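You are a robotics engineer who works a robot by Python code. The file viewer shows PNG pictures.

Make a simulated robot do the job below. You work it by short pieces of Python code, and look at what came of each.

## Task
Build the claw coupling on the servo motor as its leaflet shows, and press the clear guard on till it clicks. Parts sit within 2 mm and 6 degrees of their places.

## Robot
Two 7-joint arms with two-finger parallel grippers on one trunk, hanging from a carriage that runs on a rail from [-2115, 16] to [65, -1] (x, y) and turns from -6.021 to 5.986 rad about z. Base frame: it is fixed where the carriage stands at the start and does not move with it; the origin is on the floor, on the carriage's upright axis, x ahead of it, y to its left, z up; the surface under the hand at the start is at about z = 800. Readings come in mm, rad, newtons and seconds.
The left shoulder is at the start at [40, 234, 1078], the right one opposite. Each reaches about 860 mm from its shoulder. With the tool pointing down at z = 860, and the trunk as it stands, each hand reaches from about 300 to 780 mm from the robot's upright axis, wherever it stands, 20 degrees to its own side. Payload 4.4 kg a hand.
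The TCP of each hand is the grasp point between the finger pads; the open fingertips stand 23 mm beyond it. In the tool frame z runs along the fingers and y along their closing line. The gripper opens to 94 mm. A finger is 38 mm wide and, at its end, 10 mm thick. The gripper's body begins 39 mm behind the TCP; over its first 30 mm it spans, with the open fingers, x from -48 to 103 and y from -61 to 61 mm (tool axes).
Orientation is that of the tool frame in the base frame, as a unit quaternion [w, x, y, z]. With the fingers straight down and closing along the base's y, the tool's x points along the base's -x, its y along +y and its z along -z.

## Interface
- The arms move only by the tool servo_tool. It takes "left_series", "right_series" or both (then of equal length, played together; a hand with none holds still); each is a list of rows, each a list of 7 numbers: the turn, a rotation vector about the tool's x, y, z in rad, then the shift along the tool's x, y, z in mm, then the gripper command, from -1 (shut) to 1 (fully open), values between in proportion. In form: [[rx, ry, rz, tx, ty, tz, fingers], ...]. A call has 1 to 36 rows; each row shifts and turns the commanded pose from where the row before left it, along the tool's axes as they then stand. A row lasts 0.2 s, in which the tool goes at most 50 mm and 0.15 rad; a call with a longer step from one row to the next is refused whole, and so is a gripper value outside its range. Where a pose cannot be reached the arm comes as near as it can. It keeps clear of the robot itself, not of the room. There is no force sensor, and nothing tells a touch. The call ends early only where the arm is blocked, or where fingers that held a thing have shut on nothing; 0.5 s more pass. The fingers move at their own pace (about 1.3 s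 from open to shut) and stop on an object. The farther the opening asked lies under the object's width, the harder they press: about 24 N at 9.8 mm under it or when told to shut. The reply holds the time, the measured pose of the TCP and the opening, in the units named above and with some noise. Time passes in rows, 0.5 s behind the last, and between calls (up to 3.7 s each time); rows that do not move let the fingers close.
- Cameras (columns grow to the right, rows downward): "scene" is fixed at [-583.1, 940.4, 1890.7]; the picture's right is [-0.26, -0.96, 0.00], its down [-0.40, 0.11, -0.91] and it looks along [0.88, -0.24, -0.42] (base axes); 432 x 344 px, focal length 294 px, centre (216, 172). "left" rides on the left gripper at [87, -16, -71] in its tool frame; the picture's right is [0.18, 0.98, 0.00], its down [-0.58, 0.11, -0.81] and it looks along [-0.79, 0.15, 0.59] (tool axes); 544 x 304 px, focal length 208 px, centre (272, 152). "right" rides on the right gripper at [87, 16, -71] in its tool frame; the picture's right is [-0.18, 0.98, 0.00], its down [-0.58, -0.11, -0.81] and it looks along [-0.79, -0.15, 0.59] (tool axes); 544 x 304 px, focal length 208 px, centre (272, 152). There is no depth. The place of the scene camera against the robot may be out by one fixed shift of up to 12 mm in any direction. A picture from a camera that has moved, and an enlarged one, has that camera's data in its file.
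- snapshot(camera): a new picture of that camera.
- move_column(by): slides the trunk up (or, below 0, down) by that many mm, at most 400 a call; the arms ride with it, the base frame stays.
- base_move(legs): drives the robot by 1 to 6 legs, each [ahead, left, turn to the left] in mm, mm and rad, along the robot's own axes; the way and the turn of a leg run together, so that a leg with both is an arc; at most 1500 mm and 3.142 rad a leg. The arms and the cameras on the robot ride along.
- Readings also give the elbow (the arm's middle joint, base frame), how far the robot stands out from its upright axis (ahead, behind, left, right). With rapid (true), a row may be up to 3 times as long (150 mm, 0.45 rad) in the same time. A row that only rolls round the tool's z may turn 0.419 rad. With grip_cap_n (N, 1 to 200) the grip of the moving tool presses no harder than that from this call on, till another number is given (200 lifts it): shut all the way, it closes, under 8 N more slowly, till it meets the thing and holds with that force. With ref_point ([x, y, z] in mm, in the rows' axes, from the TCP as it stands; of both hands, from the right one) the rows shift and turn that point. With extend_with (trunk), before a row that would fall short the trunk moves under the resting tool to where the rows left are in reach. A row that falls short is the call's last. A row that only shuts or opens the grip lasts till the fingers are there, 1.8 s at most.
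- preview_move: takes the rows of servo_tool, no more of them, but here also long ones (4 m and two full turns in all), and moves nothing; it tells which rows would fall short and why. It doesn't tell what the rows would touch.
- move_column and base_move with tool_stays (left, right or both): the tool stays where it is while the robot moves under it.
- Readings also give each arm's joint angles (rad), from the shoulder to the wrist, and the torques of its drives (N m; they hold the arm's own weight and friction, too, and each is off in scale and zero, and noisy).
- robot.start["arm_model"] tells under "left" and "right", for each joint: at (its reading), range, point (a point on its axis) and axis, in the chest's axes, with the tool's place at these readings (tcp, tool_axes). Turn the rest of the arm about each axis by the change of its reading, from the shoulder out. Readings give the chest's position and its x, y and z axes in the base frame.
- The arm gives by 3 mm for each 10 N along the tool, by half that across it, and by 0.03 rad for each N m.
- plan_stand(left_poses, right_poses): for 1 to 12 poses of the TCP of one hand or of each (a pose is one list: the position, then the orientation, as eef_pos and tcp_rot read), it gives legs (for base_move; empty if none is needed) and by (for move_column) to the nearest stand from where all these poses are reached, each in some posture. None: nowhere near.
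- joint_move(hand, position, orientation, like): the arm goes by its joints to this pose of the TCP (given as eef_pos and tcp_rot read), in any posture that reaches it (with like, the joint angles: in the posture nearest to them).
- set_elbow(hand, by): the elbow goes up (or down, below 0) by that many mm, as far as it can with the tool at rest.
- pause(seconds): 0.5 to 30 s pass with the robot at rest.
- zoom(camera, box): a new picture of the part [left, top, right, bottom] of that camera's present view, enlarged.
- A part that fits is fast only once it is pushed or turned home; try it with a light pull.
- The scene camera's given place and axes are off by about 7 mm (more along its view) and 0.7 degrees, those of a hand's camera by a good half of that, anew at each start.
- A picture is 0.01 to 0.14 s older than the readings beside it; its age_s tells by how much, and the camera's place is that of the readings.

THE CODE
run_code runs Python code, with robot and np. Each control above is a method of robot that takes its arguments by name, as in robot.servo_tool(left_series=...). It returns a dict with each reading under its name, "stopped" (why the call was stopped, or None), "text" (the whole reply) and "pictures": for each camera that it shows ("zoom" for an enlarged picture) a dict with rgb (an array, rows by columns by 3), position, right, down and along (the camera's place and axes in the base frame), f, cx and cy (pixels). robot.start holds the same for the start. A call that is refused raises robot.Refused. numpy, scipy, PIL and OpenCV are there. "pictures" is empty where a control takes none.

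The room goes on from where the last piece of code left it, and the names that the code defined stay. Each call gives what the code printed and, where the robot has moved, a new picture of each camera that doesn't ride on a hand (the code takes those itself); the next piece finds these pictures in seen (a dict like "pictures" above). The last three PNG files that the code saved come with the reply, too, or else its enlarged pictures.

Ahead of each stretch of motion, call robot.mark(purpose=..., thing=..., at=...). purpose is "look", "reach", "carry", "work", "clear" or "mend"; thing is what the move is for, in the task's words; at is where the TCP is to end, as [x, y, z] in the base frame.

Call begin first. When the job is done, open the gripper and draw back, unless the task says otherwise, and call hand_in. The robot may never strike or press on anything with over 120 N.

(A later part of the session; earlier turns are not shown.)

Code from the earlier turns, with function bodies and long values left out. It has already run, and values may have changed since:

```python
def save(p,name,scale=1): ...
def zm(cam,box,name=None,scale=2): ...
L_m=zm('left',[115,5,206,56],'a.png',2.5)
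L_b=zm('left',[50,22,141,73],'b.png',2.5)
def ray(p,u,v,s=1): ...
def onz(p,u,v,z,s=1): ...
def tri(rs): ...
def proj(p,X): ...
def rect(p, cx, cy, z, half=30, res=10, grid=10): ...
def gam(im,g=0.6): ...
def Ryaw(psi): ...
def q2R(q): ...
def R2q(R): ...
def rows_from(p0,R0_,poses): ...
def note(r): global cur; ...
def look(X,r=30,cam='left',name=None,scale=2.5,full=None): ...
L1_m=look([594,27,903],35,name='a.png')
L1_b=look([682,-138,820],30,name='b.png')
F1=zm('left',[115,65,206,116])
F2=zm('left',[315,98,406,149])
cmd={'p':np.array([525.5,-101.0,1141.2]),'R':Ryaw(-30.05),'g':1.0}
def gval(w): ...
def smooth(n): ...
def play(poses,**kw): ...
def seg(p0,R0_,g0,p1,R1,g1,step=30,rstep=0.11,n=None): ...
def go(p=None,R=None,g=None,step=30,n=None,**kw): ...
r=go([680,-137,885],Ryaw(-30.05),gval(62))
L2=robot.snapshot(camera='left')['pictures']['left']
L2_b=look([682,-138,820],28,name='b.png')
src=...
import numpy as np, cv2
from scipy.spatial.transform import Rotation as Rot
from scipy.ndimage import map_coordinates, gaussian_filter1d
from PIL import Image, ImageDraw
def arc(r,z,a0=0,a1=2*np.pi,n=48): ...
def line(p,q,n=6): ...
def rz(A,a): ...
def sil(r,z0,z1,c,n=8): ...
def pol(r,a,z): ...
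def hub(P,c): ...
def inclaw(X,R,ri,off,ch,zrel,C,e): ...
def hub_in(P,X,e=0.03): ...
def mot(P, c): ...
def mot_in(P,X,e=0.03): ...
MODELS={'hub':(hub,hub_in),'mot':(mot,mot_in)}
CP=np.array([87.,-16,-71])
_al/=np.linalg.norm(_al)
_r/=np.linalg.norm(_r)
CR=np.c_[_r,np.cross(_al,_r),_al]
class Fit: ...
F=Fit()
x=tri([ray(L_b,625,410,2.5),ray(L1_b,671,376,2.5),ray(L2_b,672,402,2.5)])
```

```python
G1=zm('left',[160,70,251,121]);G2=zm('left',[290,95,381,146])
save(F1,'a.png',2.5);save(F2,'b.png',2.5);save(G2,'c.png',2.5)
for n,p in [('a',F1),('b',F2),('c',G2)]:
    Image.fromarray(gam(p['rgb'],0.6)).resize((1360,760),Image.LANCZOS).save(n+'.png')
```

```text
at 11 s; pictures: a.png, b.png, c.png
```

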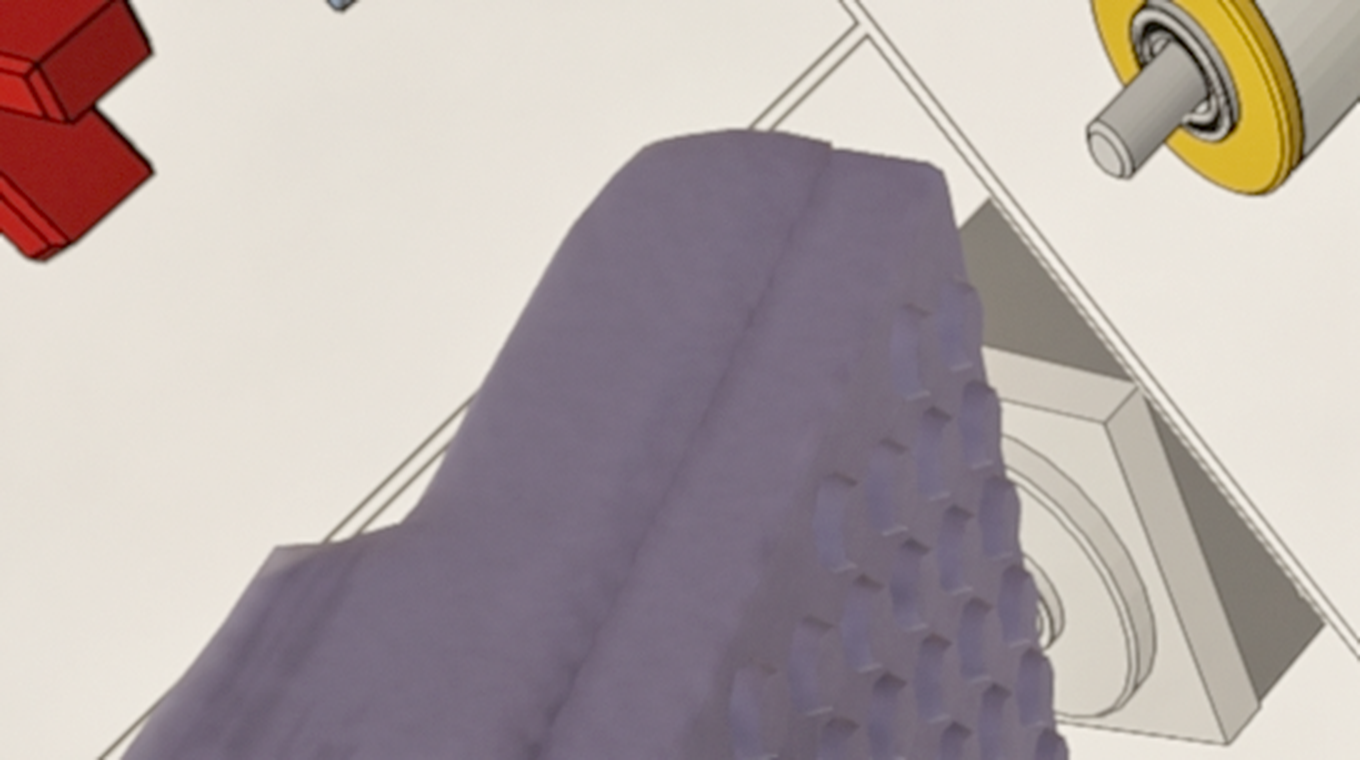

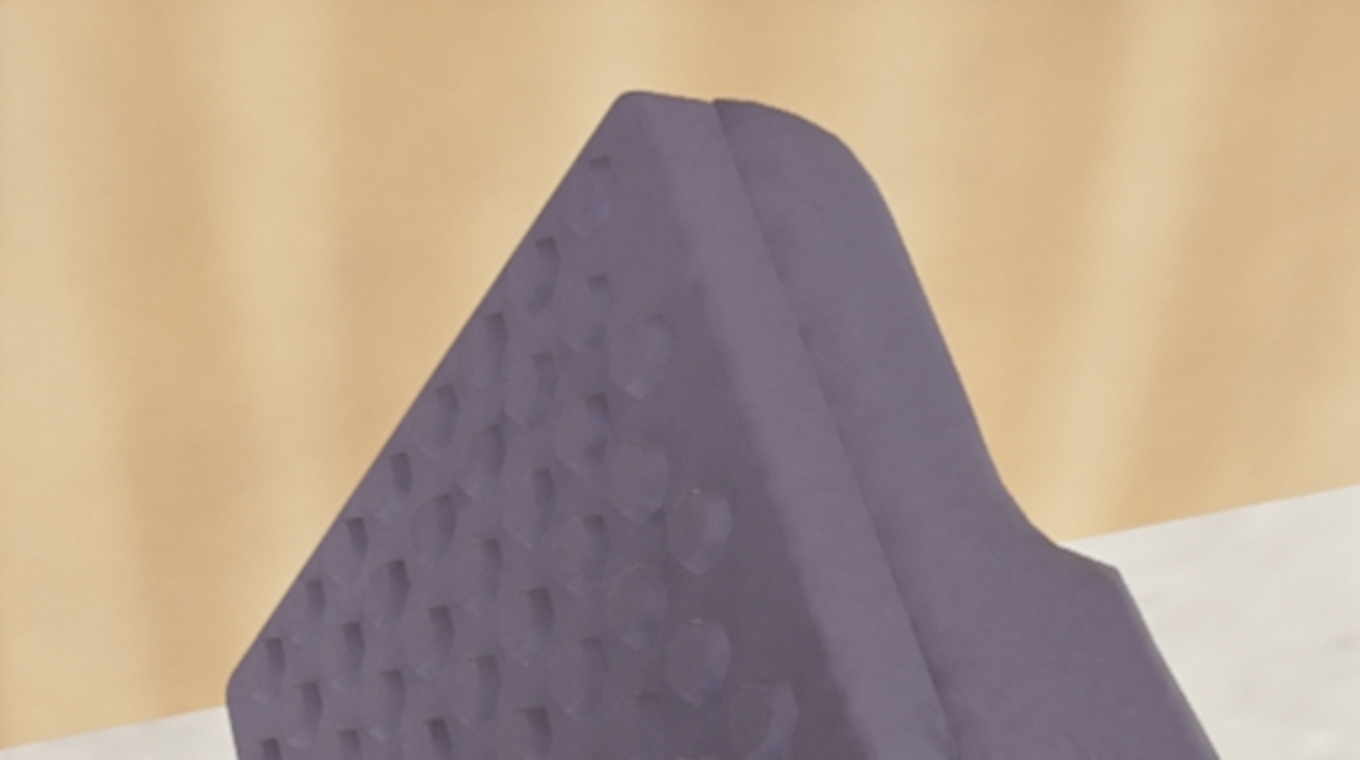

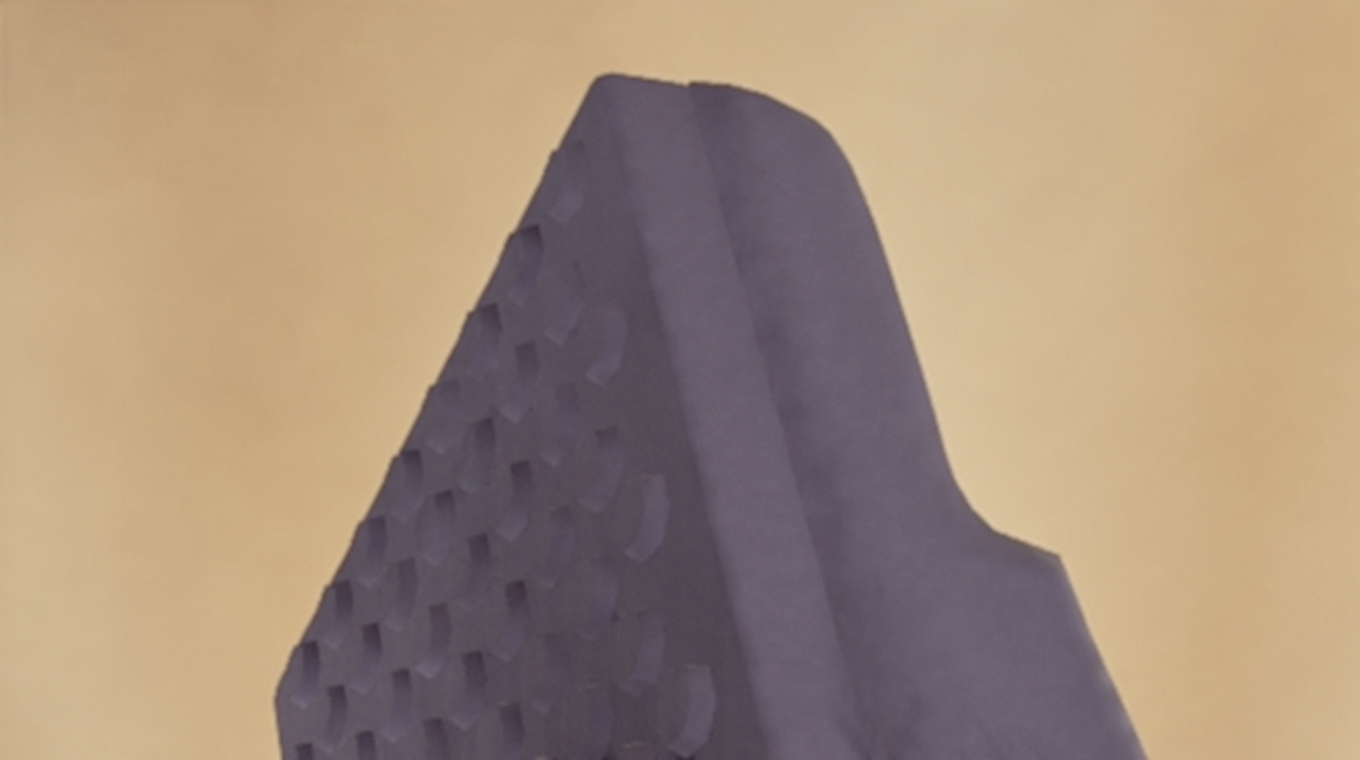

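```python
def tray(p,u,v,s=2.5,dy=0):
    h=F.get('he');M=Rot.from_rotvec(np.radians(h[3:])).as_matrix()@CR
    d=M@np.array([(u/s-p['cx'])/p['f'],(v/s-p['cy'])/p['f'],1]);return CP+np.array([0,dy,0]),d/np.linalg.norm(d)
dy=(94-62.1)/2
for nm,a_,b_ in [('notch',(714,100),(690,83)),('near',(622,93),(597,75)),('far',(226,690),(275,695)),('step',(1118,568),(1059,555))]:
    print(nm,tri([tray(F2,*a_),tray(G2,*b_,dy=dy)]))
def atz(r_,z): return r_[0]+r_[1]*(z-r_[0][2])/r_[1][2]
for z in (20,22,23,24): print(z,'notch',atz(tray(F1,831,144),z),atz(tray(F2,714,100),z),'near',atz(tray(F1,942,166),z),atz(tray(F2,622,92),z),'far',atz(tray(F2,226,690),z))
```

```text
notch (array([19.07, 48.52, 19.1 ]), [0.01, 0.01])
near (array([18.48, 45.19, 19.48]), [0.03, 0.03])
far (array([-18.35,  45.13,  19.28]), [0.02, 0.02])
step (array([19.06, 57.39, -2.61]), [0.01, 0.01])
20 notch [ 18.63 -54.06  20.  ] [18.38 49.17 20.  ] near [ 18.44 -50.6   20.  ] [18.1  45.53 20.  ] far [-19.22  45.62  20.  ]
22 notch [ 17.13 -54.9   22.  ] [16.87 50.6  22.  ] near [ 16.93 -51.36  22.  ] [16.58 46.88 22.  ] far [-21.55  46.98  22.  ]
23 notch [ 16.38 -55.32  23.  ] [16.12 51.32 23.  ] near [ 16.18 -51.74  23.  ] [15.83 47.56 23.  ] far [-22.72  47.66  23.  ]
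24 notch [ 15.62 -55.74  24.  ] [15.36 52.03 24.  ] near [ 15.42 -52.12  24.  ] [15.07 48.23 24.  ] far [-23.89  48.33  24.  ]
at 11 s; pictures: none, as the robot has not moved
```

```python
F.prior['he.x']=(0,.4);F.prior['he.y']=(2.6,.3);F.prior['he.z']=(3,.6)
F.solve();F.show('he','v2','H0','M')
t,R=F.tool('v2');print('tool',t,(Rot.from_matrix(R)*Ryaw(0).inv()).as_euler('zyx',degrees=True))
H=F.get('H0')
r=go([H[0],H[1],H[2]+27.5],step=18)
L3_b=look(H[:3]+[0,0,18],28,name='a.png')
F.view('v3',L3_b);k=F.pic('v3',L3_b,['H0'],62)
F.run([k],(14,8,5),free=['v3'],only=True);F.run([k],(3,2));F.show('he','v3','H0','hub');F.stats();F.over(k,'a.png')
def rel(i,v):
    t,R=F.tool(v);R=R@np.diag([-1.,1,-1]);a,B=F.pose(i,v);e=Rot.from_matrix(R.T@B).as_euler('zyx',degrees=True);return np.r_[(a-t)@R,e[2],e[1],e[0]]
print(rel('H0','v3'))
```

```text
he x=0.07(0.39) y=2.58(0.30) z=2.90(0.59) a=-0.03(0.08) b=-0.23(0.09) c=0.10(0.16)
v2 x=0.15(0.57) y=-0.15(0.56) z=0.11(0.58) a=-0.00(0.09) b=-0.02(0.09) c=0.01(0.09)
H0 x=682.44(0.84) y=-136.40(0.82) z=799.30(1.04) a=0.00(0.00) b=0.00(0.00) c=91.44(0.16)
M x=595.34(0.69) y=26.07(0.63) z=884.23(1.02) a=0.00(0.00) b=0.00(0.00) c=179.36(0.28)
tool [ 681.67 -136.93  883.07] [-30.16   0.4   -0.15]
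t 12.3 stopped None pos [682.2, -136.7, 827.3] ypr [-30.13   0.28  -0.16] open 62.2 elbow [523.9, 147.1, 1036.5]
  q [1.45, 0.506, -1.613, 1.129, 1.522, -1.435, 0.628] tau [25.87, 1.83, 8.3, 1.03, 0.05, 0.0, 0.16] chest [0.2, 0.5, 1076.8]
  cmd [ 682.44 -136.4   826.8 ] [-30.05   0.    -0.  ] meas-cmd [-0.24 -0.3   0.5 ]
he x=0.08(0.39) y=2.57(0.30) z=2.91(0.59) a=-0.01(0.07) b=-0.27(0.08) c=0.08(0.15)
v3 x=-0.42(0.45) y=0.07(0.44) z=-0.58(0.48) a=-0.03(0.09) b=0.01(0.09) c=0.02(0.09)
H0 x=682.62(0.68) y=-136.38(0.68) z=799.89(0.86) a=0.00(0.00) b=0.00(0.00) c=91.45(0.15)
hub R=19.95(0.04) H=19.43(0.07) C=11.93(0.04) rb=7.08(0.03) fd=5.09(0.04) ri=10.38(0.05) off=3.01(0.02) ch=1.12(0.02)
0 v0 H0 n296 0.17 | 1 v1 H0 n296 0.15 | 2 v2 H0 n297 0.15 | 3 v0 M n205 0.16 | 4 v1 M n177 0.12 | 5 v3 H0 n264 0.14
[  0.26   0.91 -26.78   0.24  -0.06 121.64]
at 12 s; pictures: scene, a.png
```

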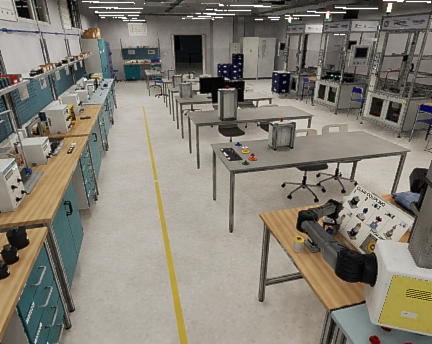

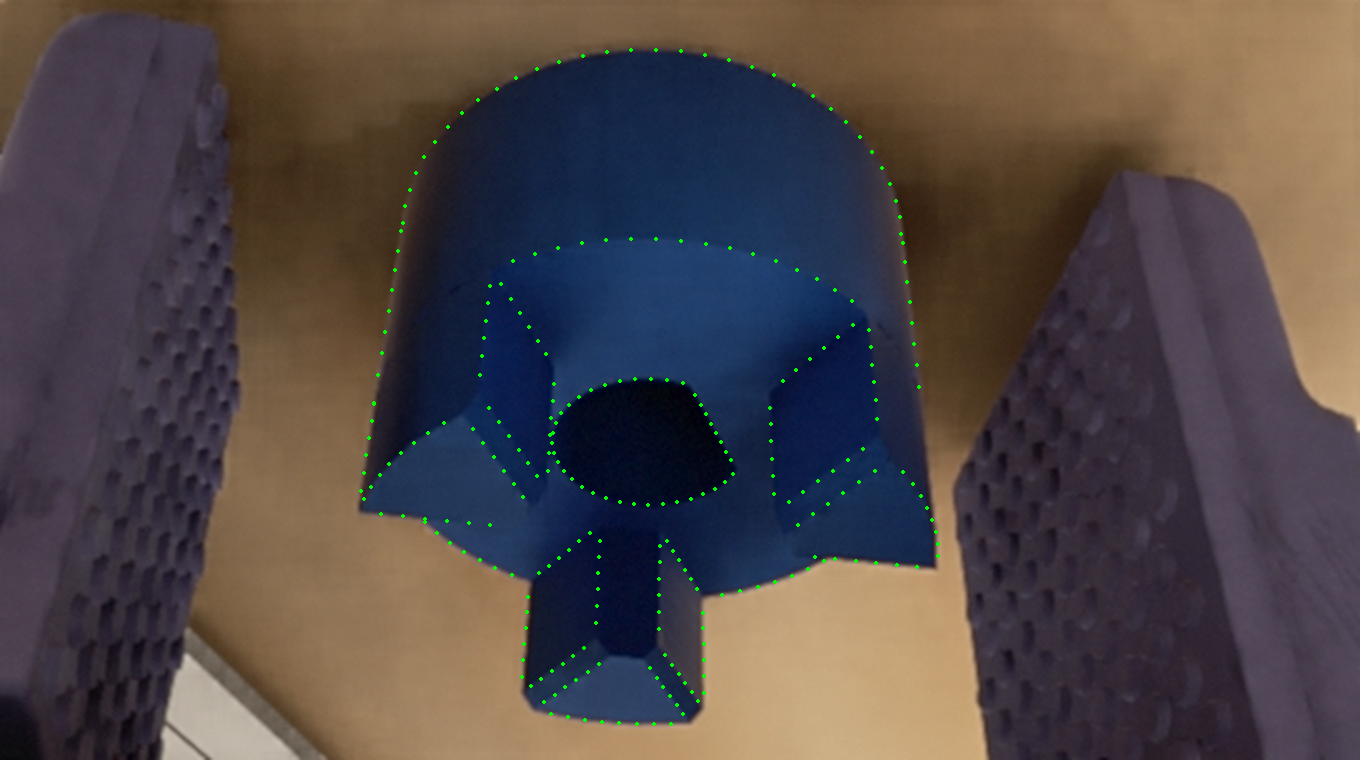

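```python
r=play([(cmd['p'],cmd['R'],-1.0)])
L4_b=look(H[:3]+[0,0,18],28)
F.view('v4',L4_b);e=rel('H0','v3');e[1]=0
F.add('H1','hub',e,[2,.3,2,2,2,3],held=True)
k=F.pic('v4',L4_b,['H1'],r['left_opening']+2)
F.run([k],(14,8,5,3,2),free=['H1'],only=True);F.show('H1');F.stats();F.over(k,'a.png')
```

```text
t 13.2 stopped None pos [682.3, -136.3, 827.7] ypr [-30.13   0.17  -0.19] open 39.3 elbow [525.7, 146.8, 1036.0]
  q [1.45, 0.506, -1.611, 1.131, 1.522, -1.436, 0.628] tau [26.26, 1.73, 8.22, 0.81, 0.01, -0.19, 0.14] chest [0.3, 0.5, 1076.7]
  cmd [ 682.44 -136.4   826.8 ] [-30.05   0.    -0.  ] meas-cmd [-0.14  0.1   0.9 ]
H1 x=0.27(0.09) y=0.07(0.05) z=-26.53(0.07) a=0.24(0.10) b=0.08(0.11) c=121.71(0.11)
0 v0 H0 n296 0.17 | 1 v1 H0 n296 0.15 | 2 v2 H0 n297 0.15 | 3 v0 M n205 0.16 | 4 v1 M n177 0.12 | 5 v3 H0 n264 0.14 | 6 v4 H1 n242 0.14
at 13 s; pictures: scene, a.png
```

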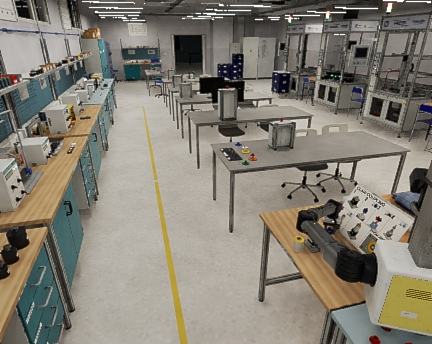

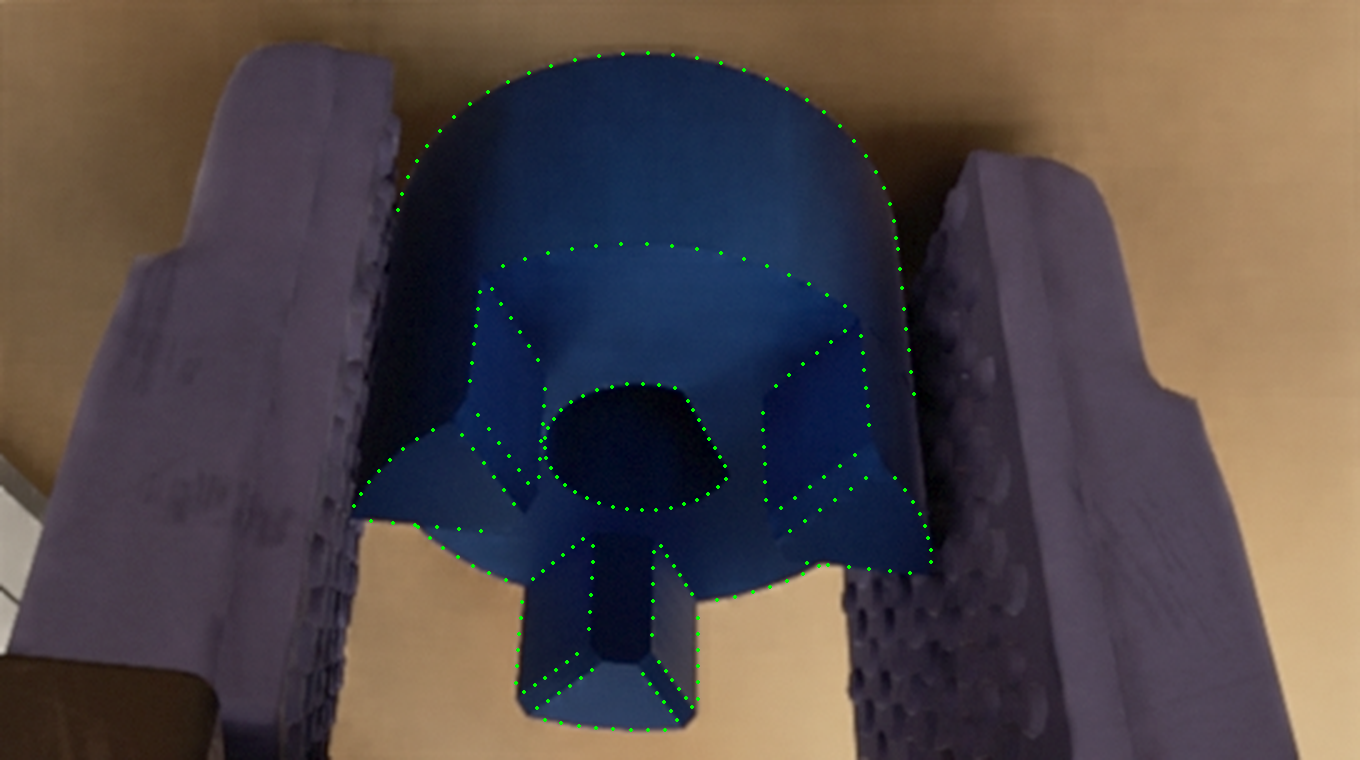

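```python
def yaw_of(R): return (R*Ryaw(0).inv()).as_euler('zyx',degrees=True)[0]
def curve(ctrl,R1,g1=None,step=26,rstep=0.10,r0=0.05,r1=1.0,g0s=0.0,g1s=1.0):
    from scipy.special import comb
    C=np.array([cmd['p']]+[np.array(c_,float) for c_ in ctrl]);m=len(C)-1
    t=np.linspace(0,1,400)[:,None];B=sum(comb(m,i)*t**i*(1-t)**(m-i)*C[i] for i in range(m+1))
    s=np.r_[0,np.cumsum(np.linalg.norm(np.diff(B,axis=0),axis=1))];rv=(cmd['R'].inv()*R1).as_rotvec()
    n=max(int(np.ceil(s[-1]/step)),int(np.ceil(np.linalg.norm(rv)/rstep/(r1-r0))));g1=cmd['g'] if g1 is None else g1
    out=[]
    for u in smooth(n):
        out.append((np.array([np.interp(u*s[-1],s,B[:,j]) for j in range(3)]),cmd['R']*Rot.from_rotvec(rv*np.clip((u-r0)/(r1-r0),0,1)),cmd['g']+(g1-cmd['g'])*np.clip((u-g0s)/(g1s-g0s),0,1)))
    return out
M=F.get('M');print(M)
path=curve([[682,-136,960],[660,-90,1000],[M[0],M[1],982]],Ryaw(57.7))
for p_ in path: print(p_[0],round(yaw_of(p_[1]),1))
print(robot.preview_move(left_series=rows_from(cmd['p'],cmd['R'],path))['text'])
robot.mark(purpose='carry',thing='blue hub',at=[float(M[0]),float(M[1]),921.0])
r=play(path)
L5=robot.snapshot(camera='left')['pictures']['left']; save(L5,'a.png',2)
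L5_m=look(M[:3]+[0,0,10],42,name='b.png');L5_s=look(M[:3]+[0,0,19],16);L5_b=look(cmd['p']+[0,0,-9],28,name='c.png')
```

```text
[595.51  25.97 884.76   0.     0.   179.37]
[ 682.36 -136.28  836.86] -30.0
[ 682.13 -135.84  849.6 ] -27.5
[ 681.61 -134.84  864.62] -22.7
[ 680.65 -132.93  881.51] -17.3
[ 679.   -129.66  899.78] -11.4
[ 676.33 -124.39  918.76] -5.2
[ 672.23 -116.37  937.46] 1.4
[ 666.32 -104.94  954.4 ] 8.1
[658.61 -90.2  967.93] 14.9
[649.65 -73.28 977.22] 21.6
[640.2  -55.63 982.68] 28.2
[630.84 -38.29 985.32] 34.5
[621.93 -21.94 986.06] 40.4
[613.75  -7.01 985.64] 45.7
[606.5    6.15 984.57] 50.5
[600.36  17.24 983.26] 54.5
[595.51  25.97 982.  ] 57.7
every row is in reach
t 17.1 stopped None pos [595.1, 25.8, 982.9] ypr [57.49  0.26 -0.01] open 39.2 elbow [492.4, 335.4, 1108.2]
  q [1.71, 1.021, -1.562, 1.84, 1.679, -1.674, 2.353] tau [18.79, -1.07, 9.84, -0.96, 0.12, -0.13, 0.11] chest [0.3, 0.5, 1077.5]
  cmd [595.51  25.97 982.  ] [57.7  0.  -0. ] meas-cmd [-0.41 -0.17  0.9 ]
at 17 s; pictures: scene, a.png, b.png, c.png
```

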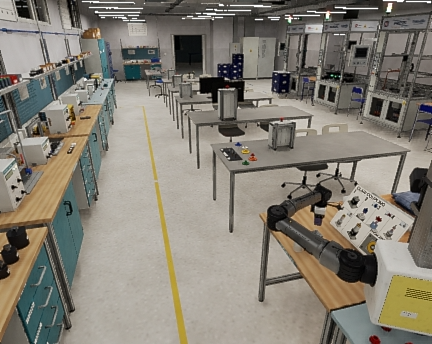

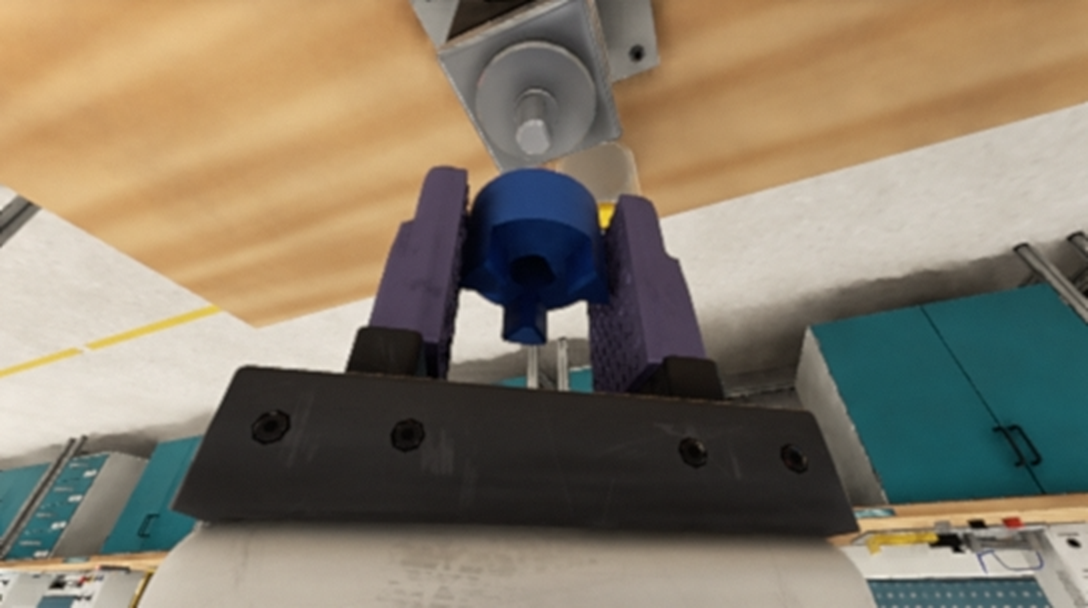

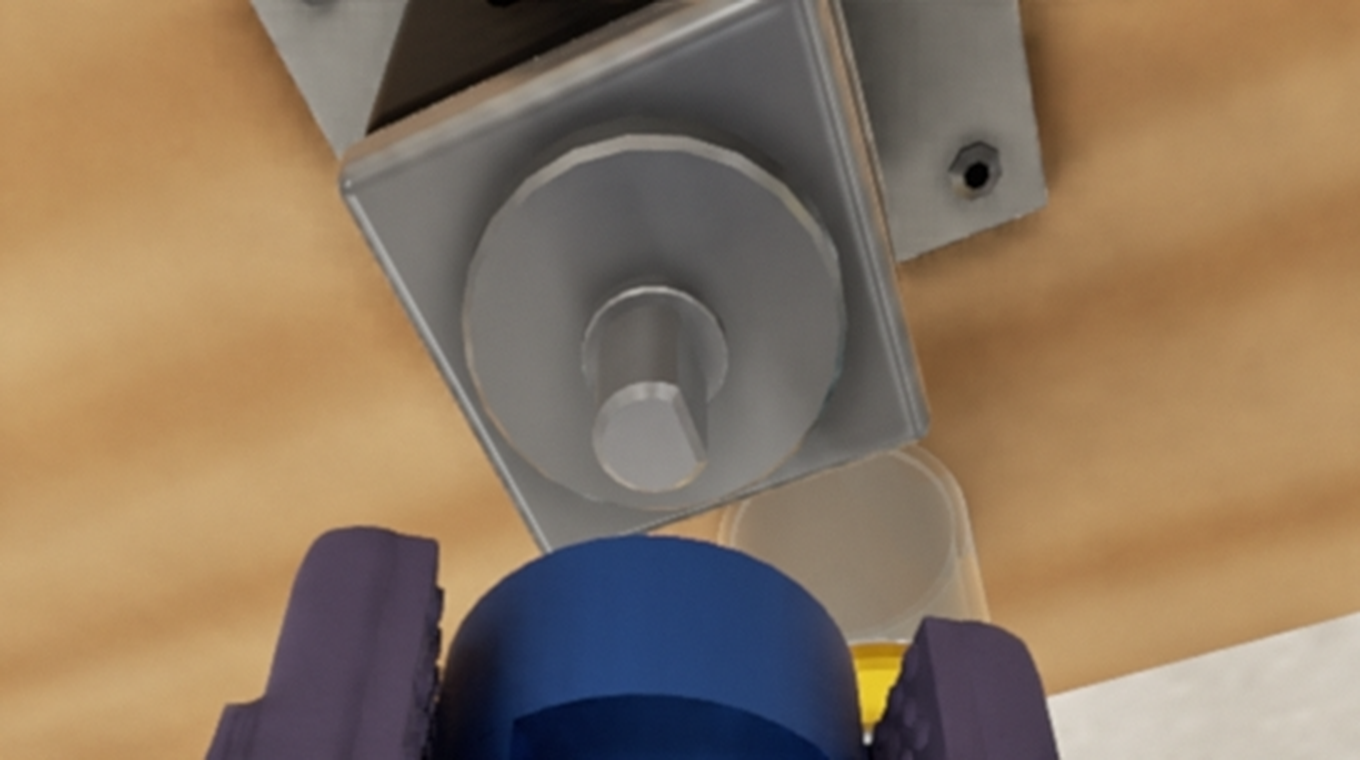

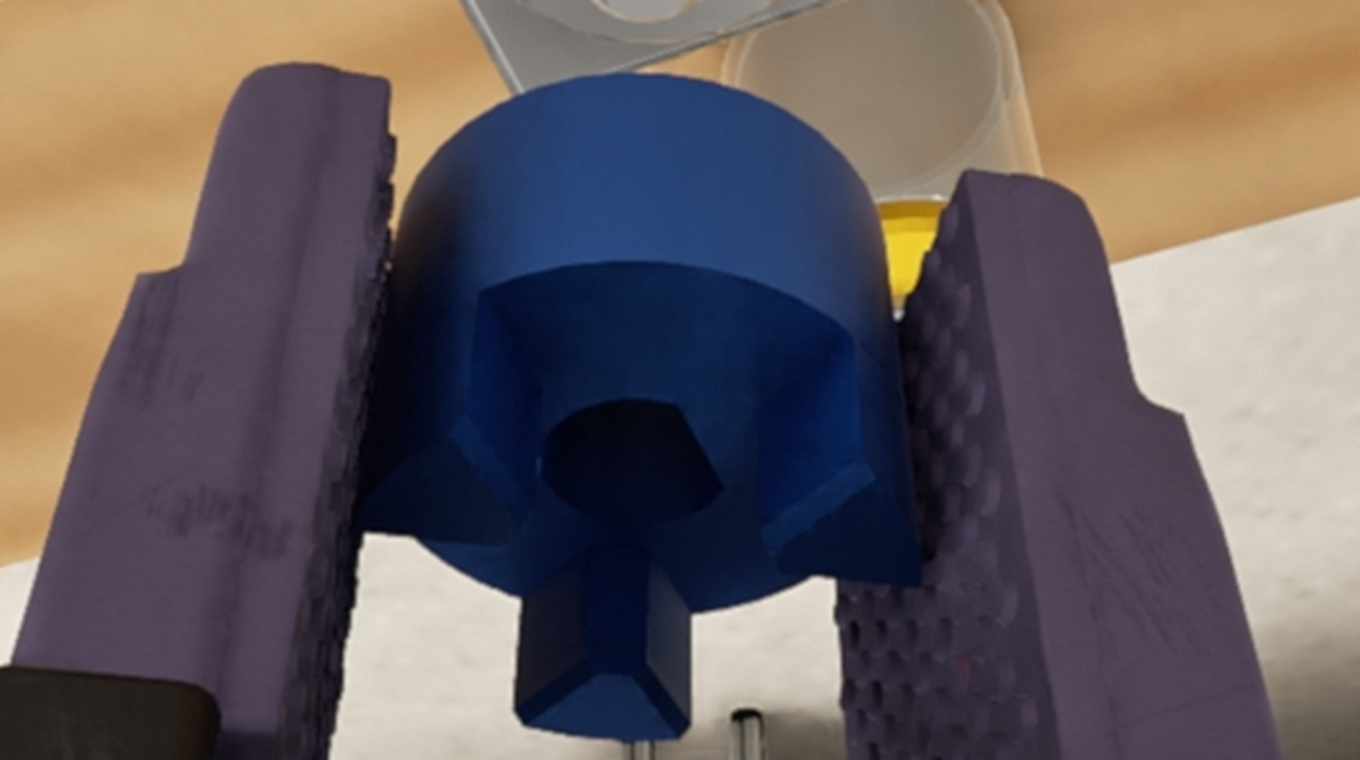

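```python
mot0=mot
def mot2(P,c):
    w,rb,hb,rc,hc,rs,hs,fd,ch,da,cb=[P['mot.'+k] for k in 'w rb hb rc hc rs hs fd ch da cb'.split()]
    af=np.arccos((fd-ch)/(rs-ch))
    return np.vstack([mot0(P,c),arc(rb-cb,hb+cb,n=72),arc(rs-ch,hs,af,2*np.pi-af,30),line(pol(rs-ch,af,hs),pol(rs-ch,-af,hs),8)])
MODELS['mot']=(mot2,mot_in)
F.par('mot.cb',.8,.3);F.prior['mot.ch']=(1,.3);F.P['mot.ch']=1;F.P['mot.hs']-=.2
F.view('v5',L5_m)
F.add('H2','hub',F.get('H1'),[1,.2,1,1,1,1],held=True)
k1=F.pic('v5',L5_m,['M'],40,occ=['H2']);k2=F.pic('v5',L5_s,['M'],40,occ=['H2']);k3=F.pic('v5',L5_b,['H2'],42)
F.run([k1],(8,5,3),free=['v5'],only=True);F.run([k3],(5,3),free=['H2'],only=True)
F.run([3,4,k1,k2,k3],(3,2,2));F.show('he','v5','H1','H2','M','mot','hub');F.stats()
F.over(k1,'a.png');F.over(k2,'b.png');F.over(k3,'c.png')
def between(i,j,v,zi=0,zj=0):
    a,A=F.pose(i,v);b,B=F.pose(j,v)
    return (b+B[:,2]*zj)-(a+A[:,2]*zi),np.degrees(Rot.from_matrix(B@A.T).as_rotvec())
print(between('H2','M','v5',0,F.P['mot.hs']))
```

```text
he x=0.17(0.31) y=2.63(0.20) z=2.89(0.50) a=-0.03(0.06) b=-0.26(0.07) c=0.10(0.12)
v5 x=-0.85(0.38) y=-0.46(0.46) z=-0.59(0.35) a=0.01(0.08) b=0.02(0.07) c=-0.03(0.10)
H1 x=0.17(0.36) y=0.12(0.16) z=-26.54(0.52) a=0.26(0.12) b=0.10(0.13) c=121.70(0.16)
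H2 x=0.28(0.36) y=0.08(0.15) z=-26.66(0.52) a=0.13(0.12) b=0.09(0.11) c=121.59(0.16)
M x=595.62(0.47) y=26.18(0.36) z=884.94(0.74) a=0.00(0.00) b=0.00(0.00) c=179.39(0.23)
mot w=29.86(0.13) rb=23.93(0.05) hb=6.00(0.27) rc=9.03(0.03) hc=9.75(0.28) rs=7.00(0.02) hs=28.02(0.29) fd=5.03(0.02) ch=1.18(0.02) da=0.07(0.20) rr=1.60(0.30) cb=1.05(0.02)
hub R=19.94(0.04) H=19.44(0.06) C=11.94(0.03) rb=7.09(0.02) fd=5.10(0.03) ri=10.37(0.04) off=3.02(0.01) ch=1.10(0.02)
0 v0 H0 n296 0.17 | 1 v1 H0 n296 0.15 | 2 v2 H0 n297 0.14 | 3 v0 M n301 0.16 | 4 v1 M n259 0.14 | 5 v3 H0 n264 0.13 | 6 v4 H1 n242 0.14 | 7 v5 M n308 0.18 | 8 v5 M n257 0.17 | 9 v5 H2 n259 0.16
(array([ -0.09,  -0.46, -44.04]), array([ 0.07, -0.43,  0.38]))
at 17 s; pictures: a.png, b.png, c.png
```

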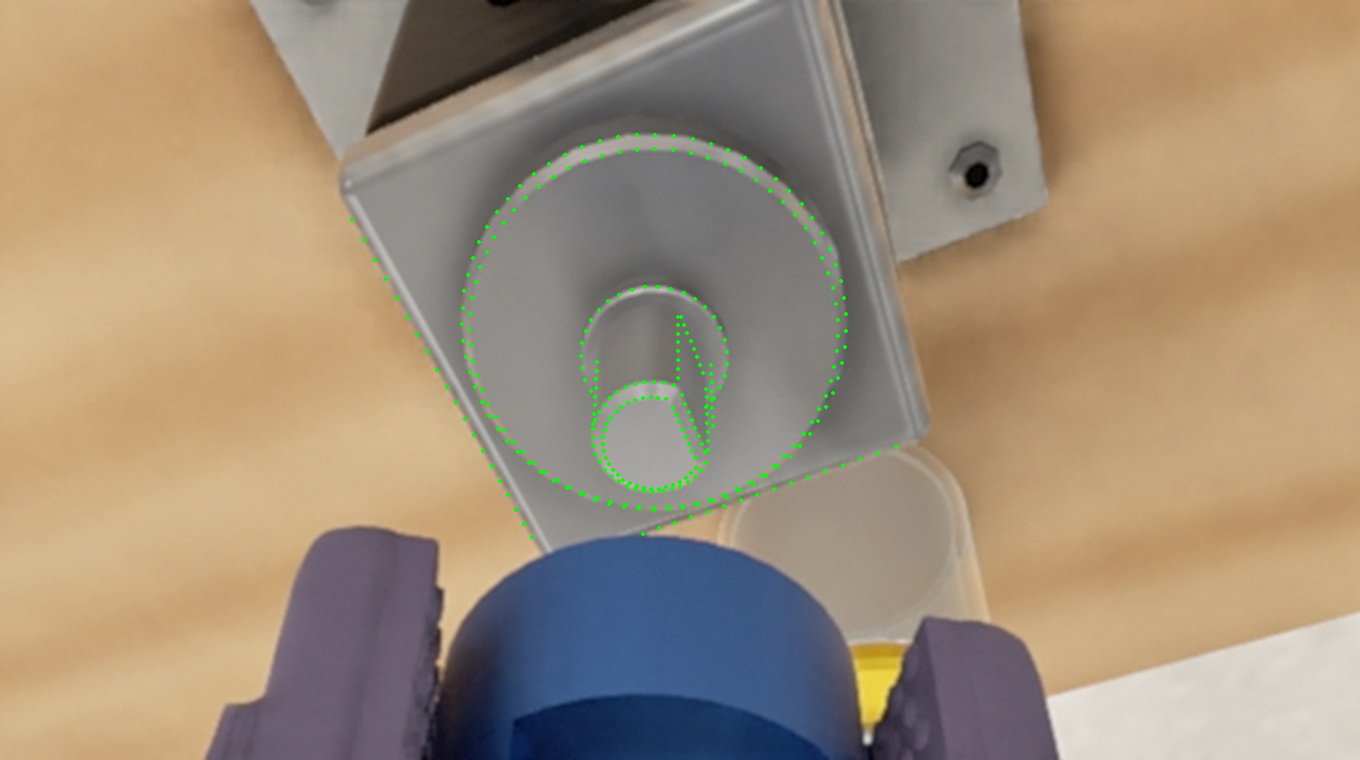

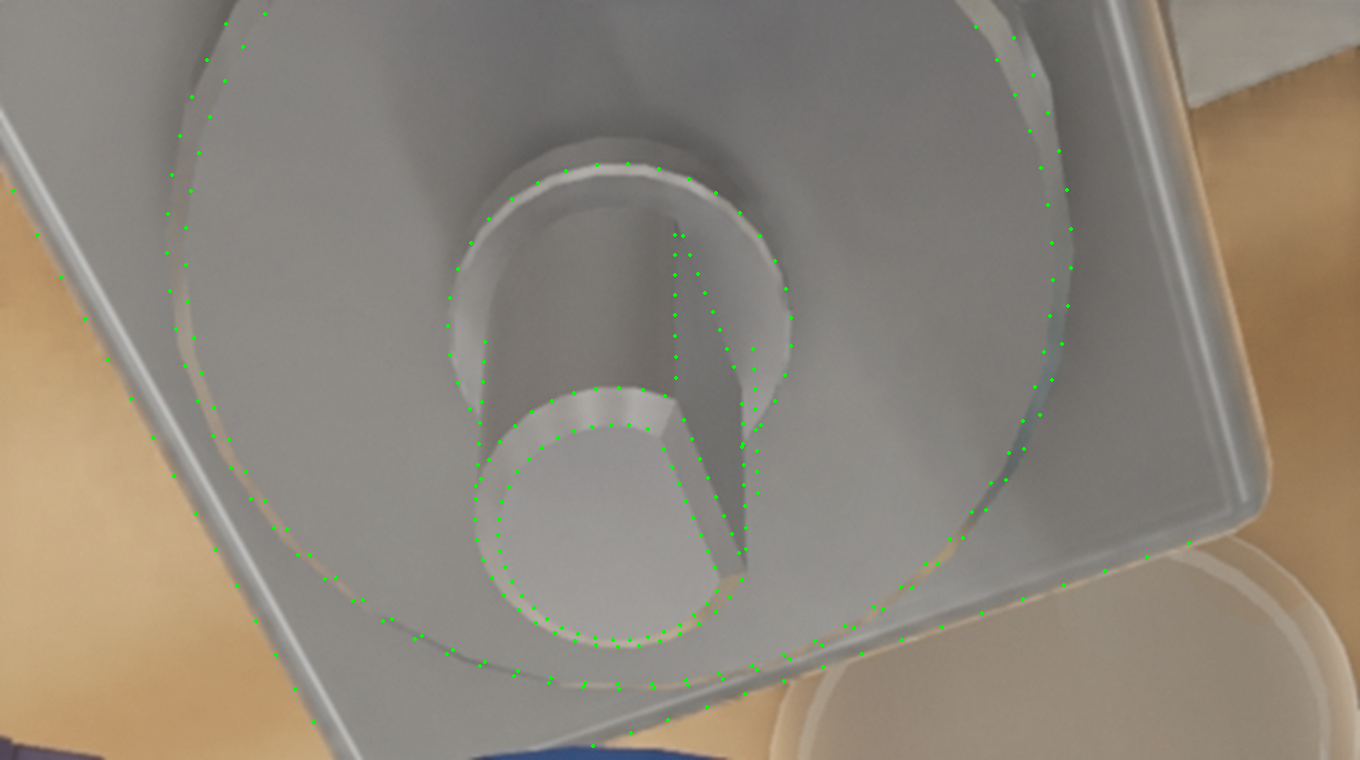

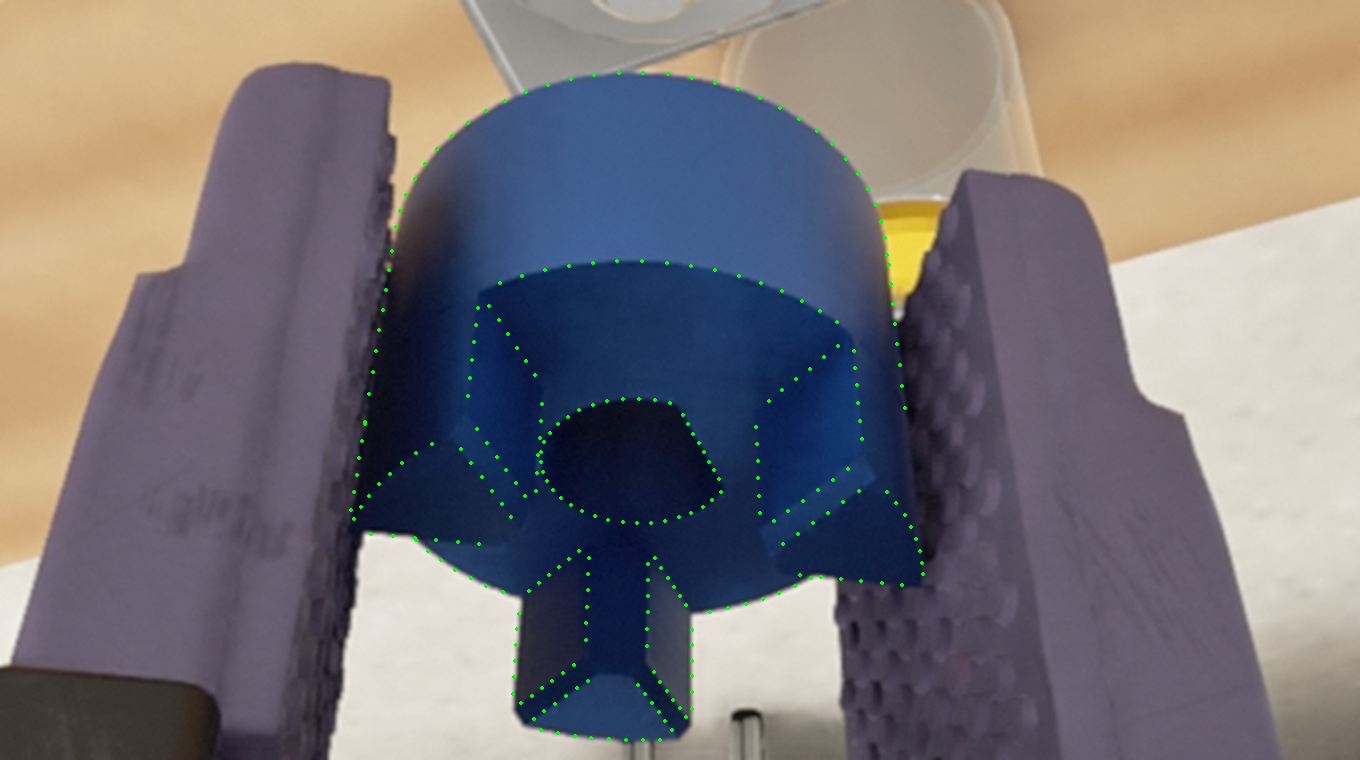

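```python
def correct(d,rv,lever,dz,**kw):
    dR=Rot.from_rotvec(np.radians(rv));l=np.array([0,0,lever],float)  # TCP above the part's point
    return go(cmd['p']+[d[0],d[1],dz]+dR.apply(l)-l,dR*cmd['R'],**kw)
def mot3(P,c):
    L=[mot2(P,c)];w=P['mot.w'];rr=P['mot.rr'];ft=P['mot.ft']
    for k in range(4):
        a=k*np.pi/2+np.radians(P['mot.da']); cl=rz(np.r_[c,0,0,0][None],-a)[0]
        d=np.array([cl[0]-(w-rr),cl[2]+ft-rr]);d/=np.linalg.norm(d);n=np.array([d[1],-d[0]])
        x,z=w-rr+rr*n[0],-ft+rr+rr*n[1]
        if cl[0]<w+8: x,z=0,-20
        L.append(rz(line([x,-w+3,z],[x,w-3,z],20),a))
    return np.vstack(L)
MODELS['mot']=(mot3,mot_in);F.par('mot.ft',7,2)
F.run([3,4,7,8],(4,3,2));F.show('mot')
d,rv=between('H2','M','v5',0,F.P['mot.hs']);print(d,rv)
r=correct(d,rv,26.6,d[2]+3,step=10)
L6=robot.snapshot(camera='left')['pictures']['left']
L6_m=look(M[:3]+[0,0,12],44)
F.view('v6',L6_m);k=F.pic('v6',L6_m,['M','H2'],42)
F.run([k],(6,4,3),free=['v6'],only=True);F.run([k],(2,2));F.show('v6','M','H2');F.stats();F.over(k,'a.png')
print(between('H2','M','v6',0,F.P['mot.hs']))
t=look(M[:3]+[0,0,30],40,cam='scene',name='b.png')
```

```text
mot w=29.95(0.10) rb=23.93(0.05) hb=6.19(0.23) rc=9.03(0.03) hc=9.93(0.24) rs=7.00(0.02) hs=28.21(0.24) fd=5.03(0.02) ch=1.18(0.02) da=0.04(0.20) rr=1.58(0.29) cb=1.05(0.02) ft=8.07(0.51)
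[ -0.06  -0.45 -44.06] [ 0.07 -0.4   0.36]
t 18.5 stopped None pos [594.5, 24.0, 941.9] ypr [58.05 -0.31 -0.09] open 39.2 elbow [495.6, 335.1, 1092.0]
  q [1.637, 1.028, -1.583, 1.861, 1.611, -1.6, 2.372] tau [18.98, -0.05, 9.5, 0.72, 0.02, 0.03, 0.1] chest [0.2, 0.5, 1077.5]
  cmd [595.27  25.48 940.94] [58.06 -0.4   0.07] meas-cmd [-0.77 -1.48  0.96]
v6 x=-0.71(0.35) y=0.38(0.40) z=0.06(0.38) a=0.01(0.11) b=0.02(0.11) c=0.01(0.11)
M x=595.92(0.41) y=26.12(0.33) z=884.69(0.68) a=0.00(0.00) b=0.00(0.00) c=179.37(0.23)
H2 x=0.42(0.34) y=0.11(0.15) z=-26.68(0.52) a=0.14(0.10) b=0.10(0.10) c=121.59(0.15)
0 v0 H0 n296 0.16 | 1 v1 H0 n296 0.15 | 2 v2 H0 n297 0.14 | 3 v0 M n341 0.16 | 4 v1 M n275 0.14 | 5 v3 H0 n264 0.13 | 6 v4 H1 n242 0.14 | 7 v5 M n322 0.17 | 8 v5 M n257 0.18 | 9 v5 H2 n259 0.15 | 10 v6 M n113 0.16 | 10 v6 H2 n207 0.15
(array([ 0.41,  1.23, -2.17]), array([ 0.07,  0.13, -0.16]))
at 18 s; pictures: scene, a.png, b.png
```

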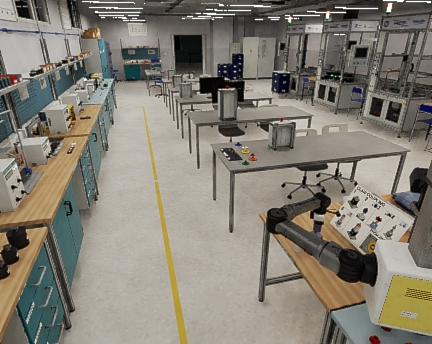

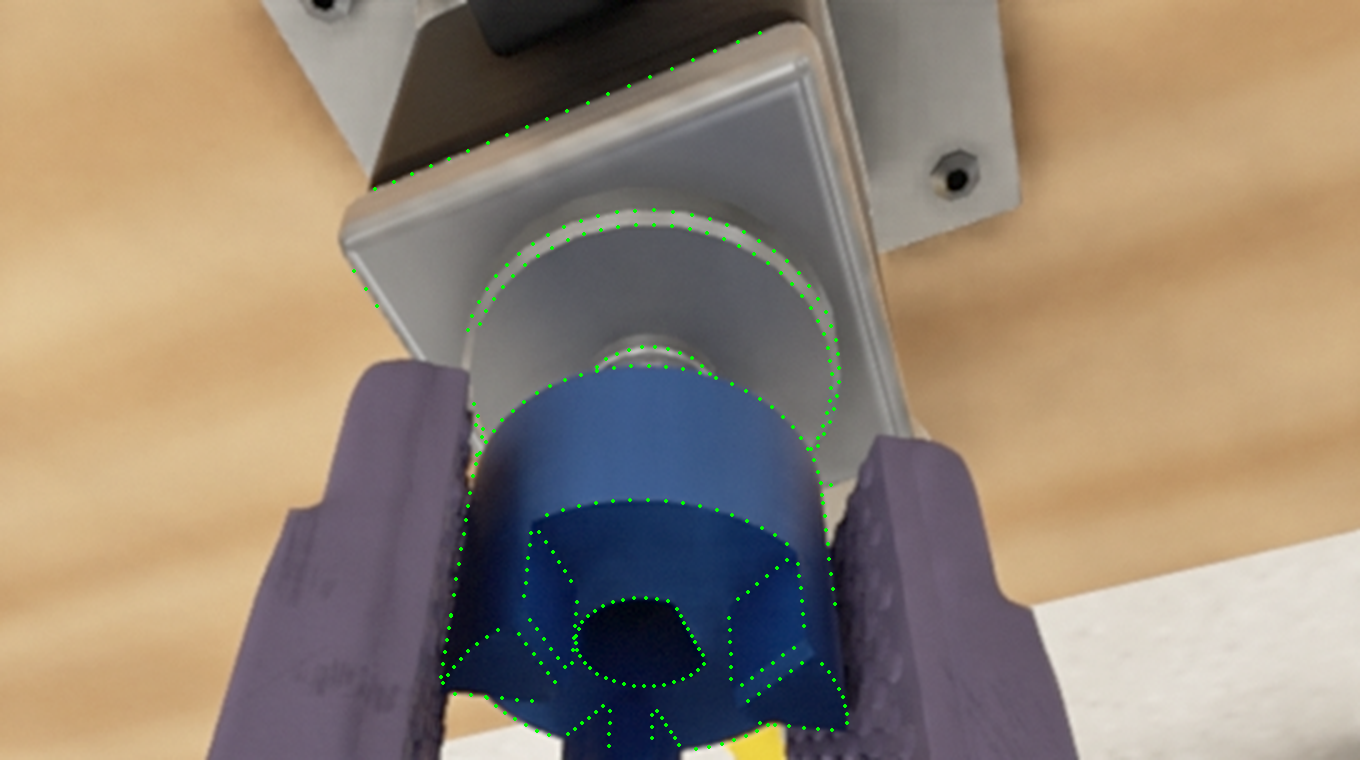

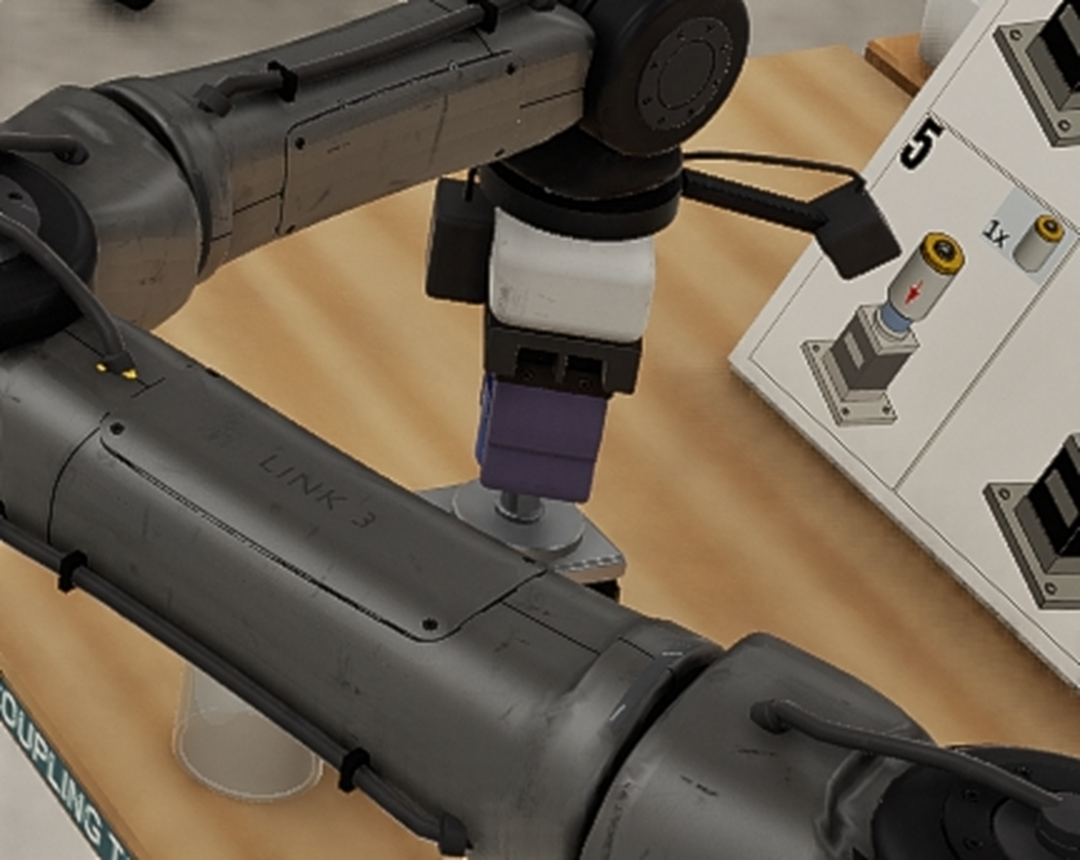

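```python
nv=[7]
def measure(X,rad,insts,occ=(),name='a.png',rads=(8,5,3),extra=()):
    p=look(X,rad);v='v%d'%nv[0];nv[0]+=1
    F.view(v,p);k=F.pic(v,p,insts,cur['left_opening']+2,occ)
    F.run([k],rads,free=[v,*extra],only=True);F.run([k],(2,2));F.show(v,*insts)
    q=F.pics[k];print([(i,len(q['obs'][i][0]),round(float(np.median(np.abs(F.res1(q,i)))),2)) for i in q['obs']])
    if name: F.over(k,name)
    return v
r=correct([0.4,1.15],[0,0,0],26.6,-0.8,n=2)
v=measure(M[:3]+[0,0,18],38,['M','H2'])
print(between('H2','M',v,0,F.P['mot.hs']))
```

```text
t 19.2 stopped None pos [595.2, 26.1, 939.7] ypr [58.05 -0.21 -0.14] open 39.2 elbow [492.6, 337.5, 1091.9]
  q [1.634, 1.033, -1.585, 1.862, 1.609, -1.597, 2.367] tau [19.01, 1.14, 10.21, 0.26, 0.1, -0.1, 0.06] chest [0.2, 0.5, 1077.5]
  cmd [595.67  26.63 940.14] [58.06 -0.4   0.07] meas-cmd [-0.47 -0.53 -0.44]
v7 x=-0.45(0.31) y=-0.41(0.35) z=0.11(0.34) a=-0.01(0.11) b=0.01(0.11) c=0.01(0.11)
M x=595.98(0.37) y=26.21(0.31) z=884.66(0.67) a=0.00(0.00) b=0.00(0.00) c=179.36(0.23)
H2 x=0.39(0.32) y=0.13(0.15) z=-26.70(0.51) a=0.15(0.09) b=0.10(0.09) c=121.60(0.14)
[('M', 107, 0.13), ('H2', 191, 0.13)]
(array([-0.15, -0.76, -0.13]), array([ 0.15,  0.11, -0.16]))
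at 19 s; pictures: scene, a.png
```

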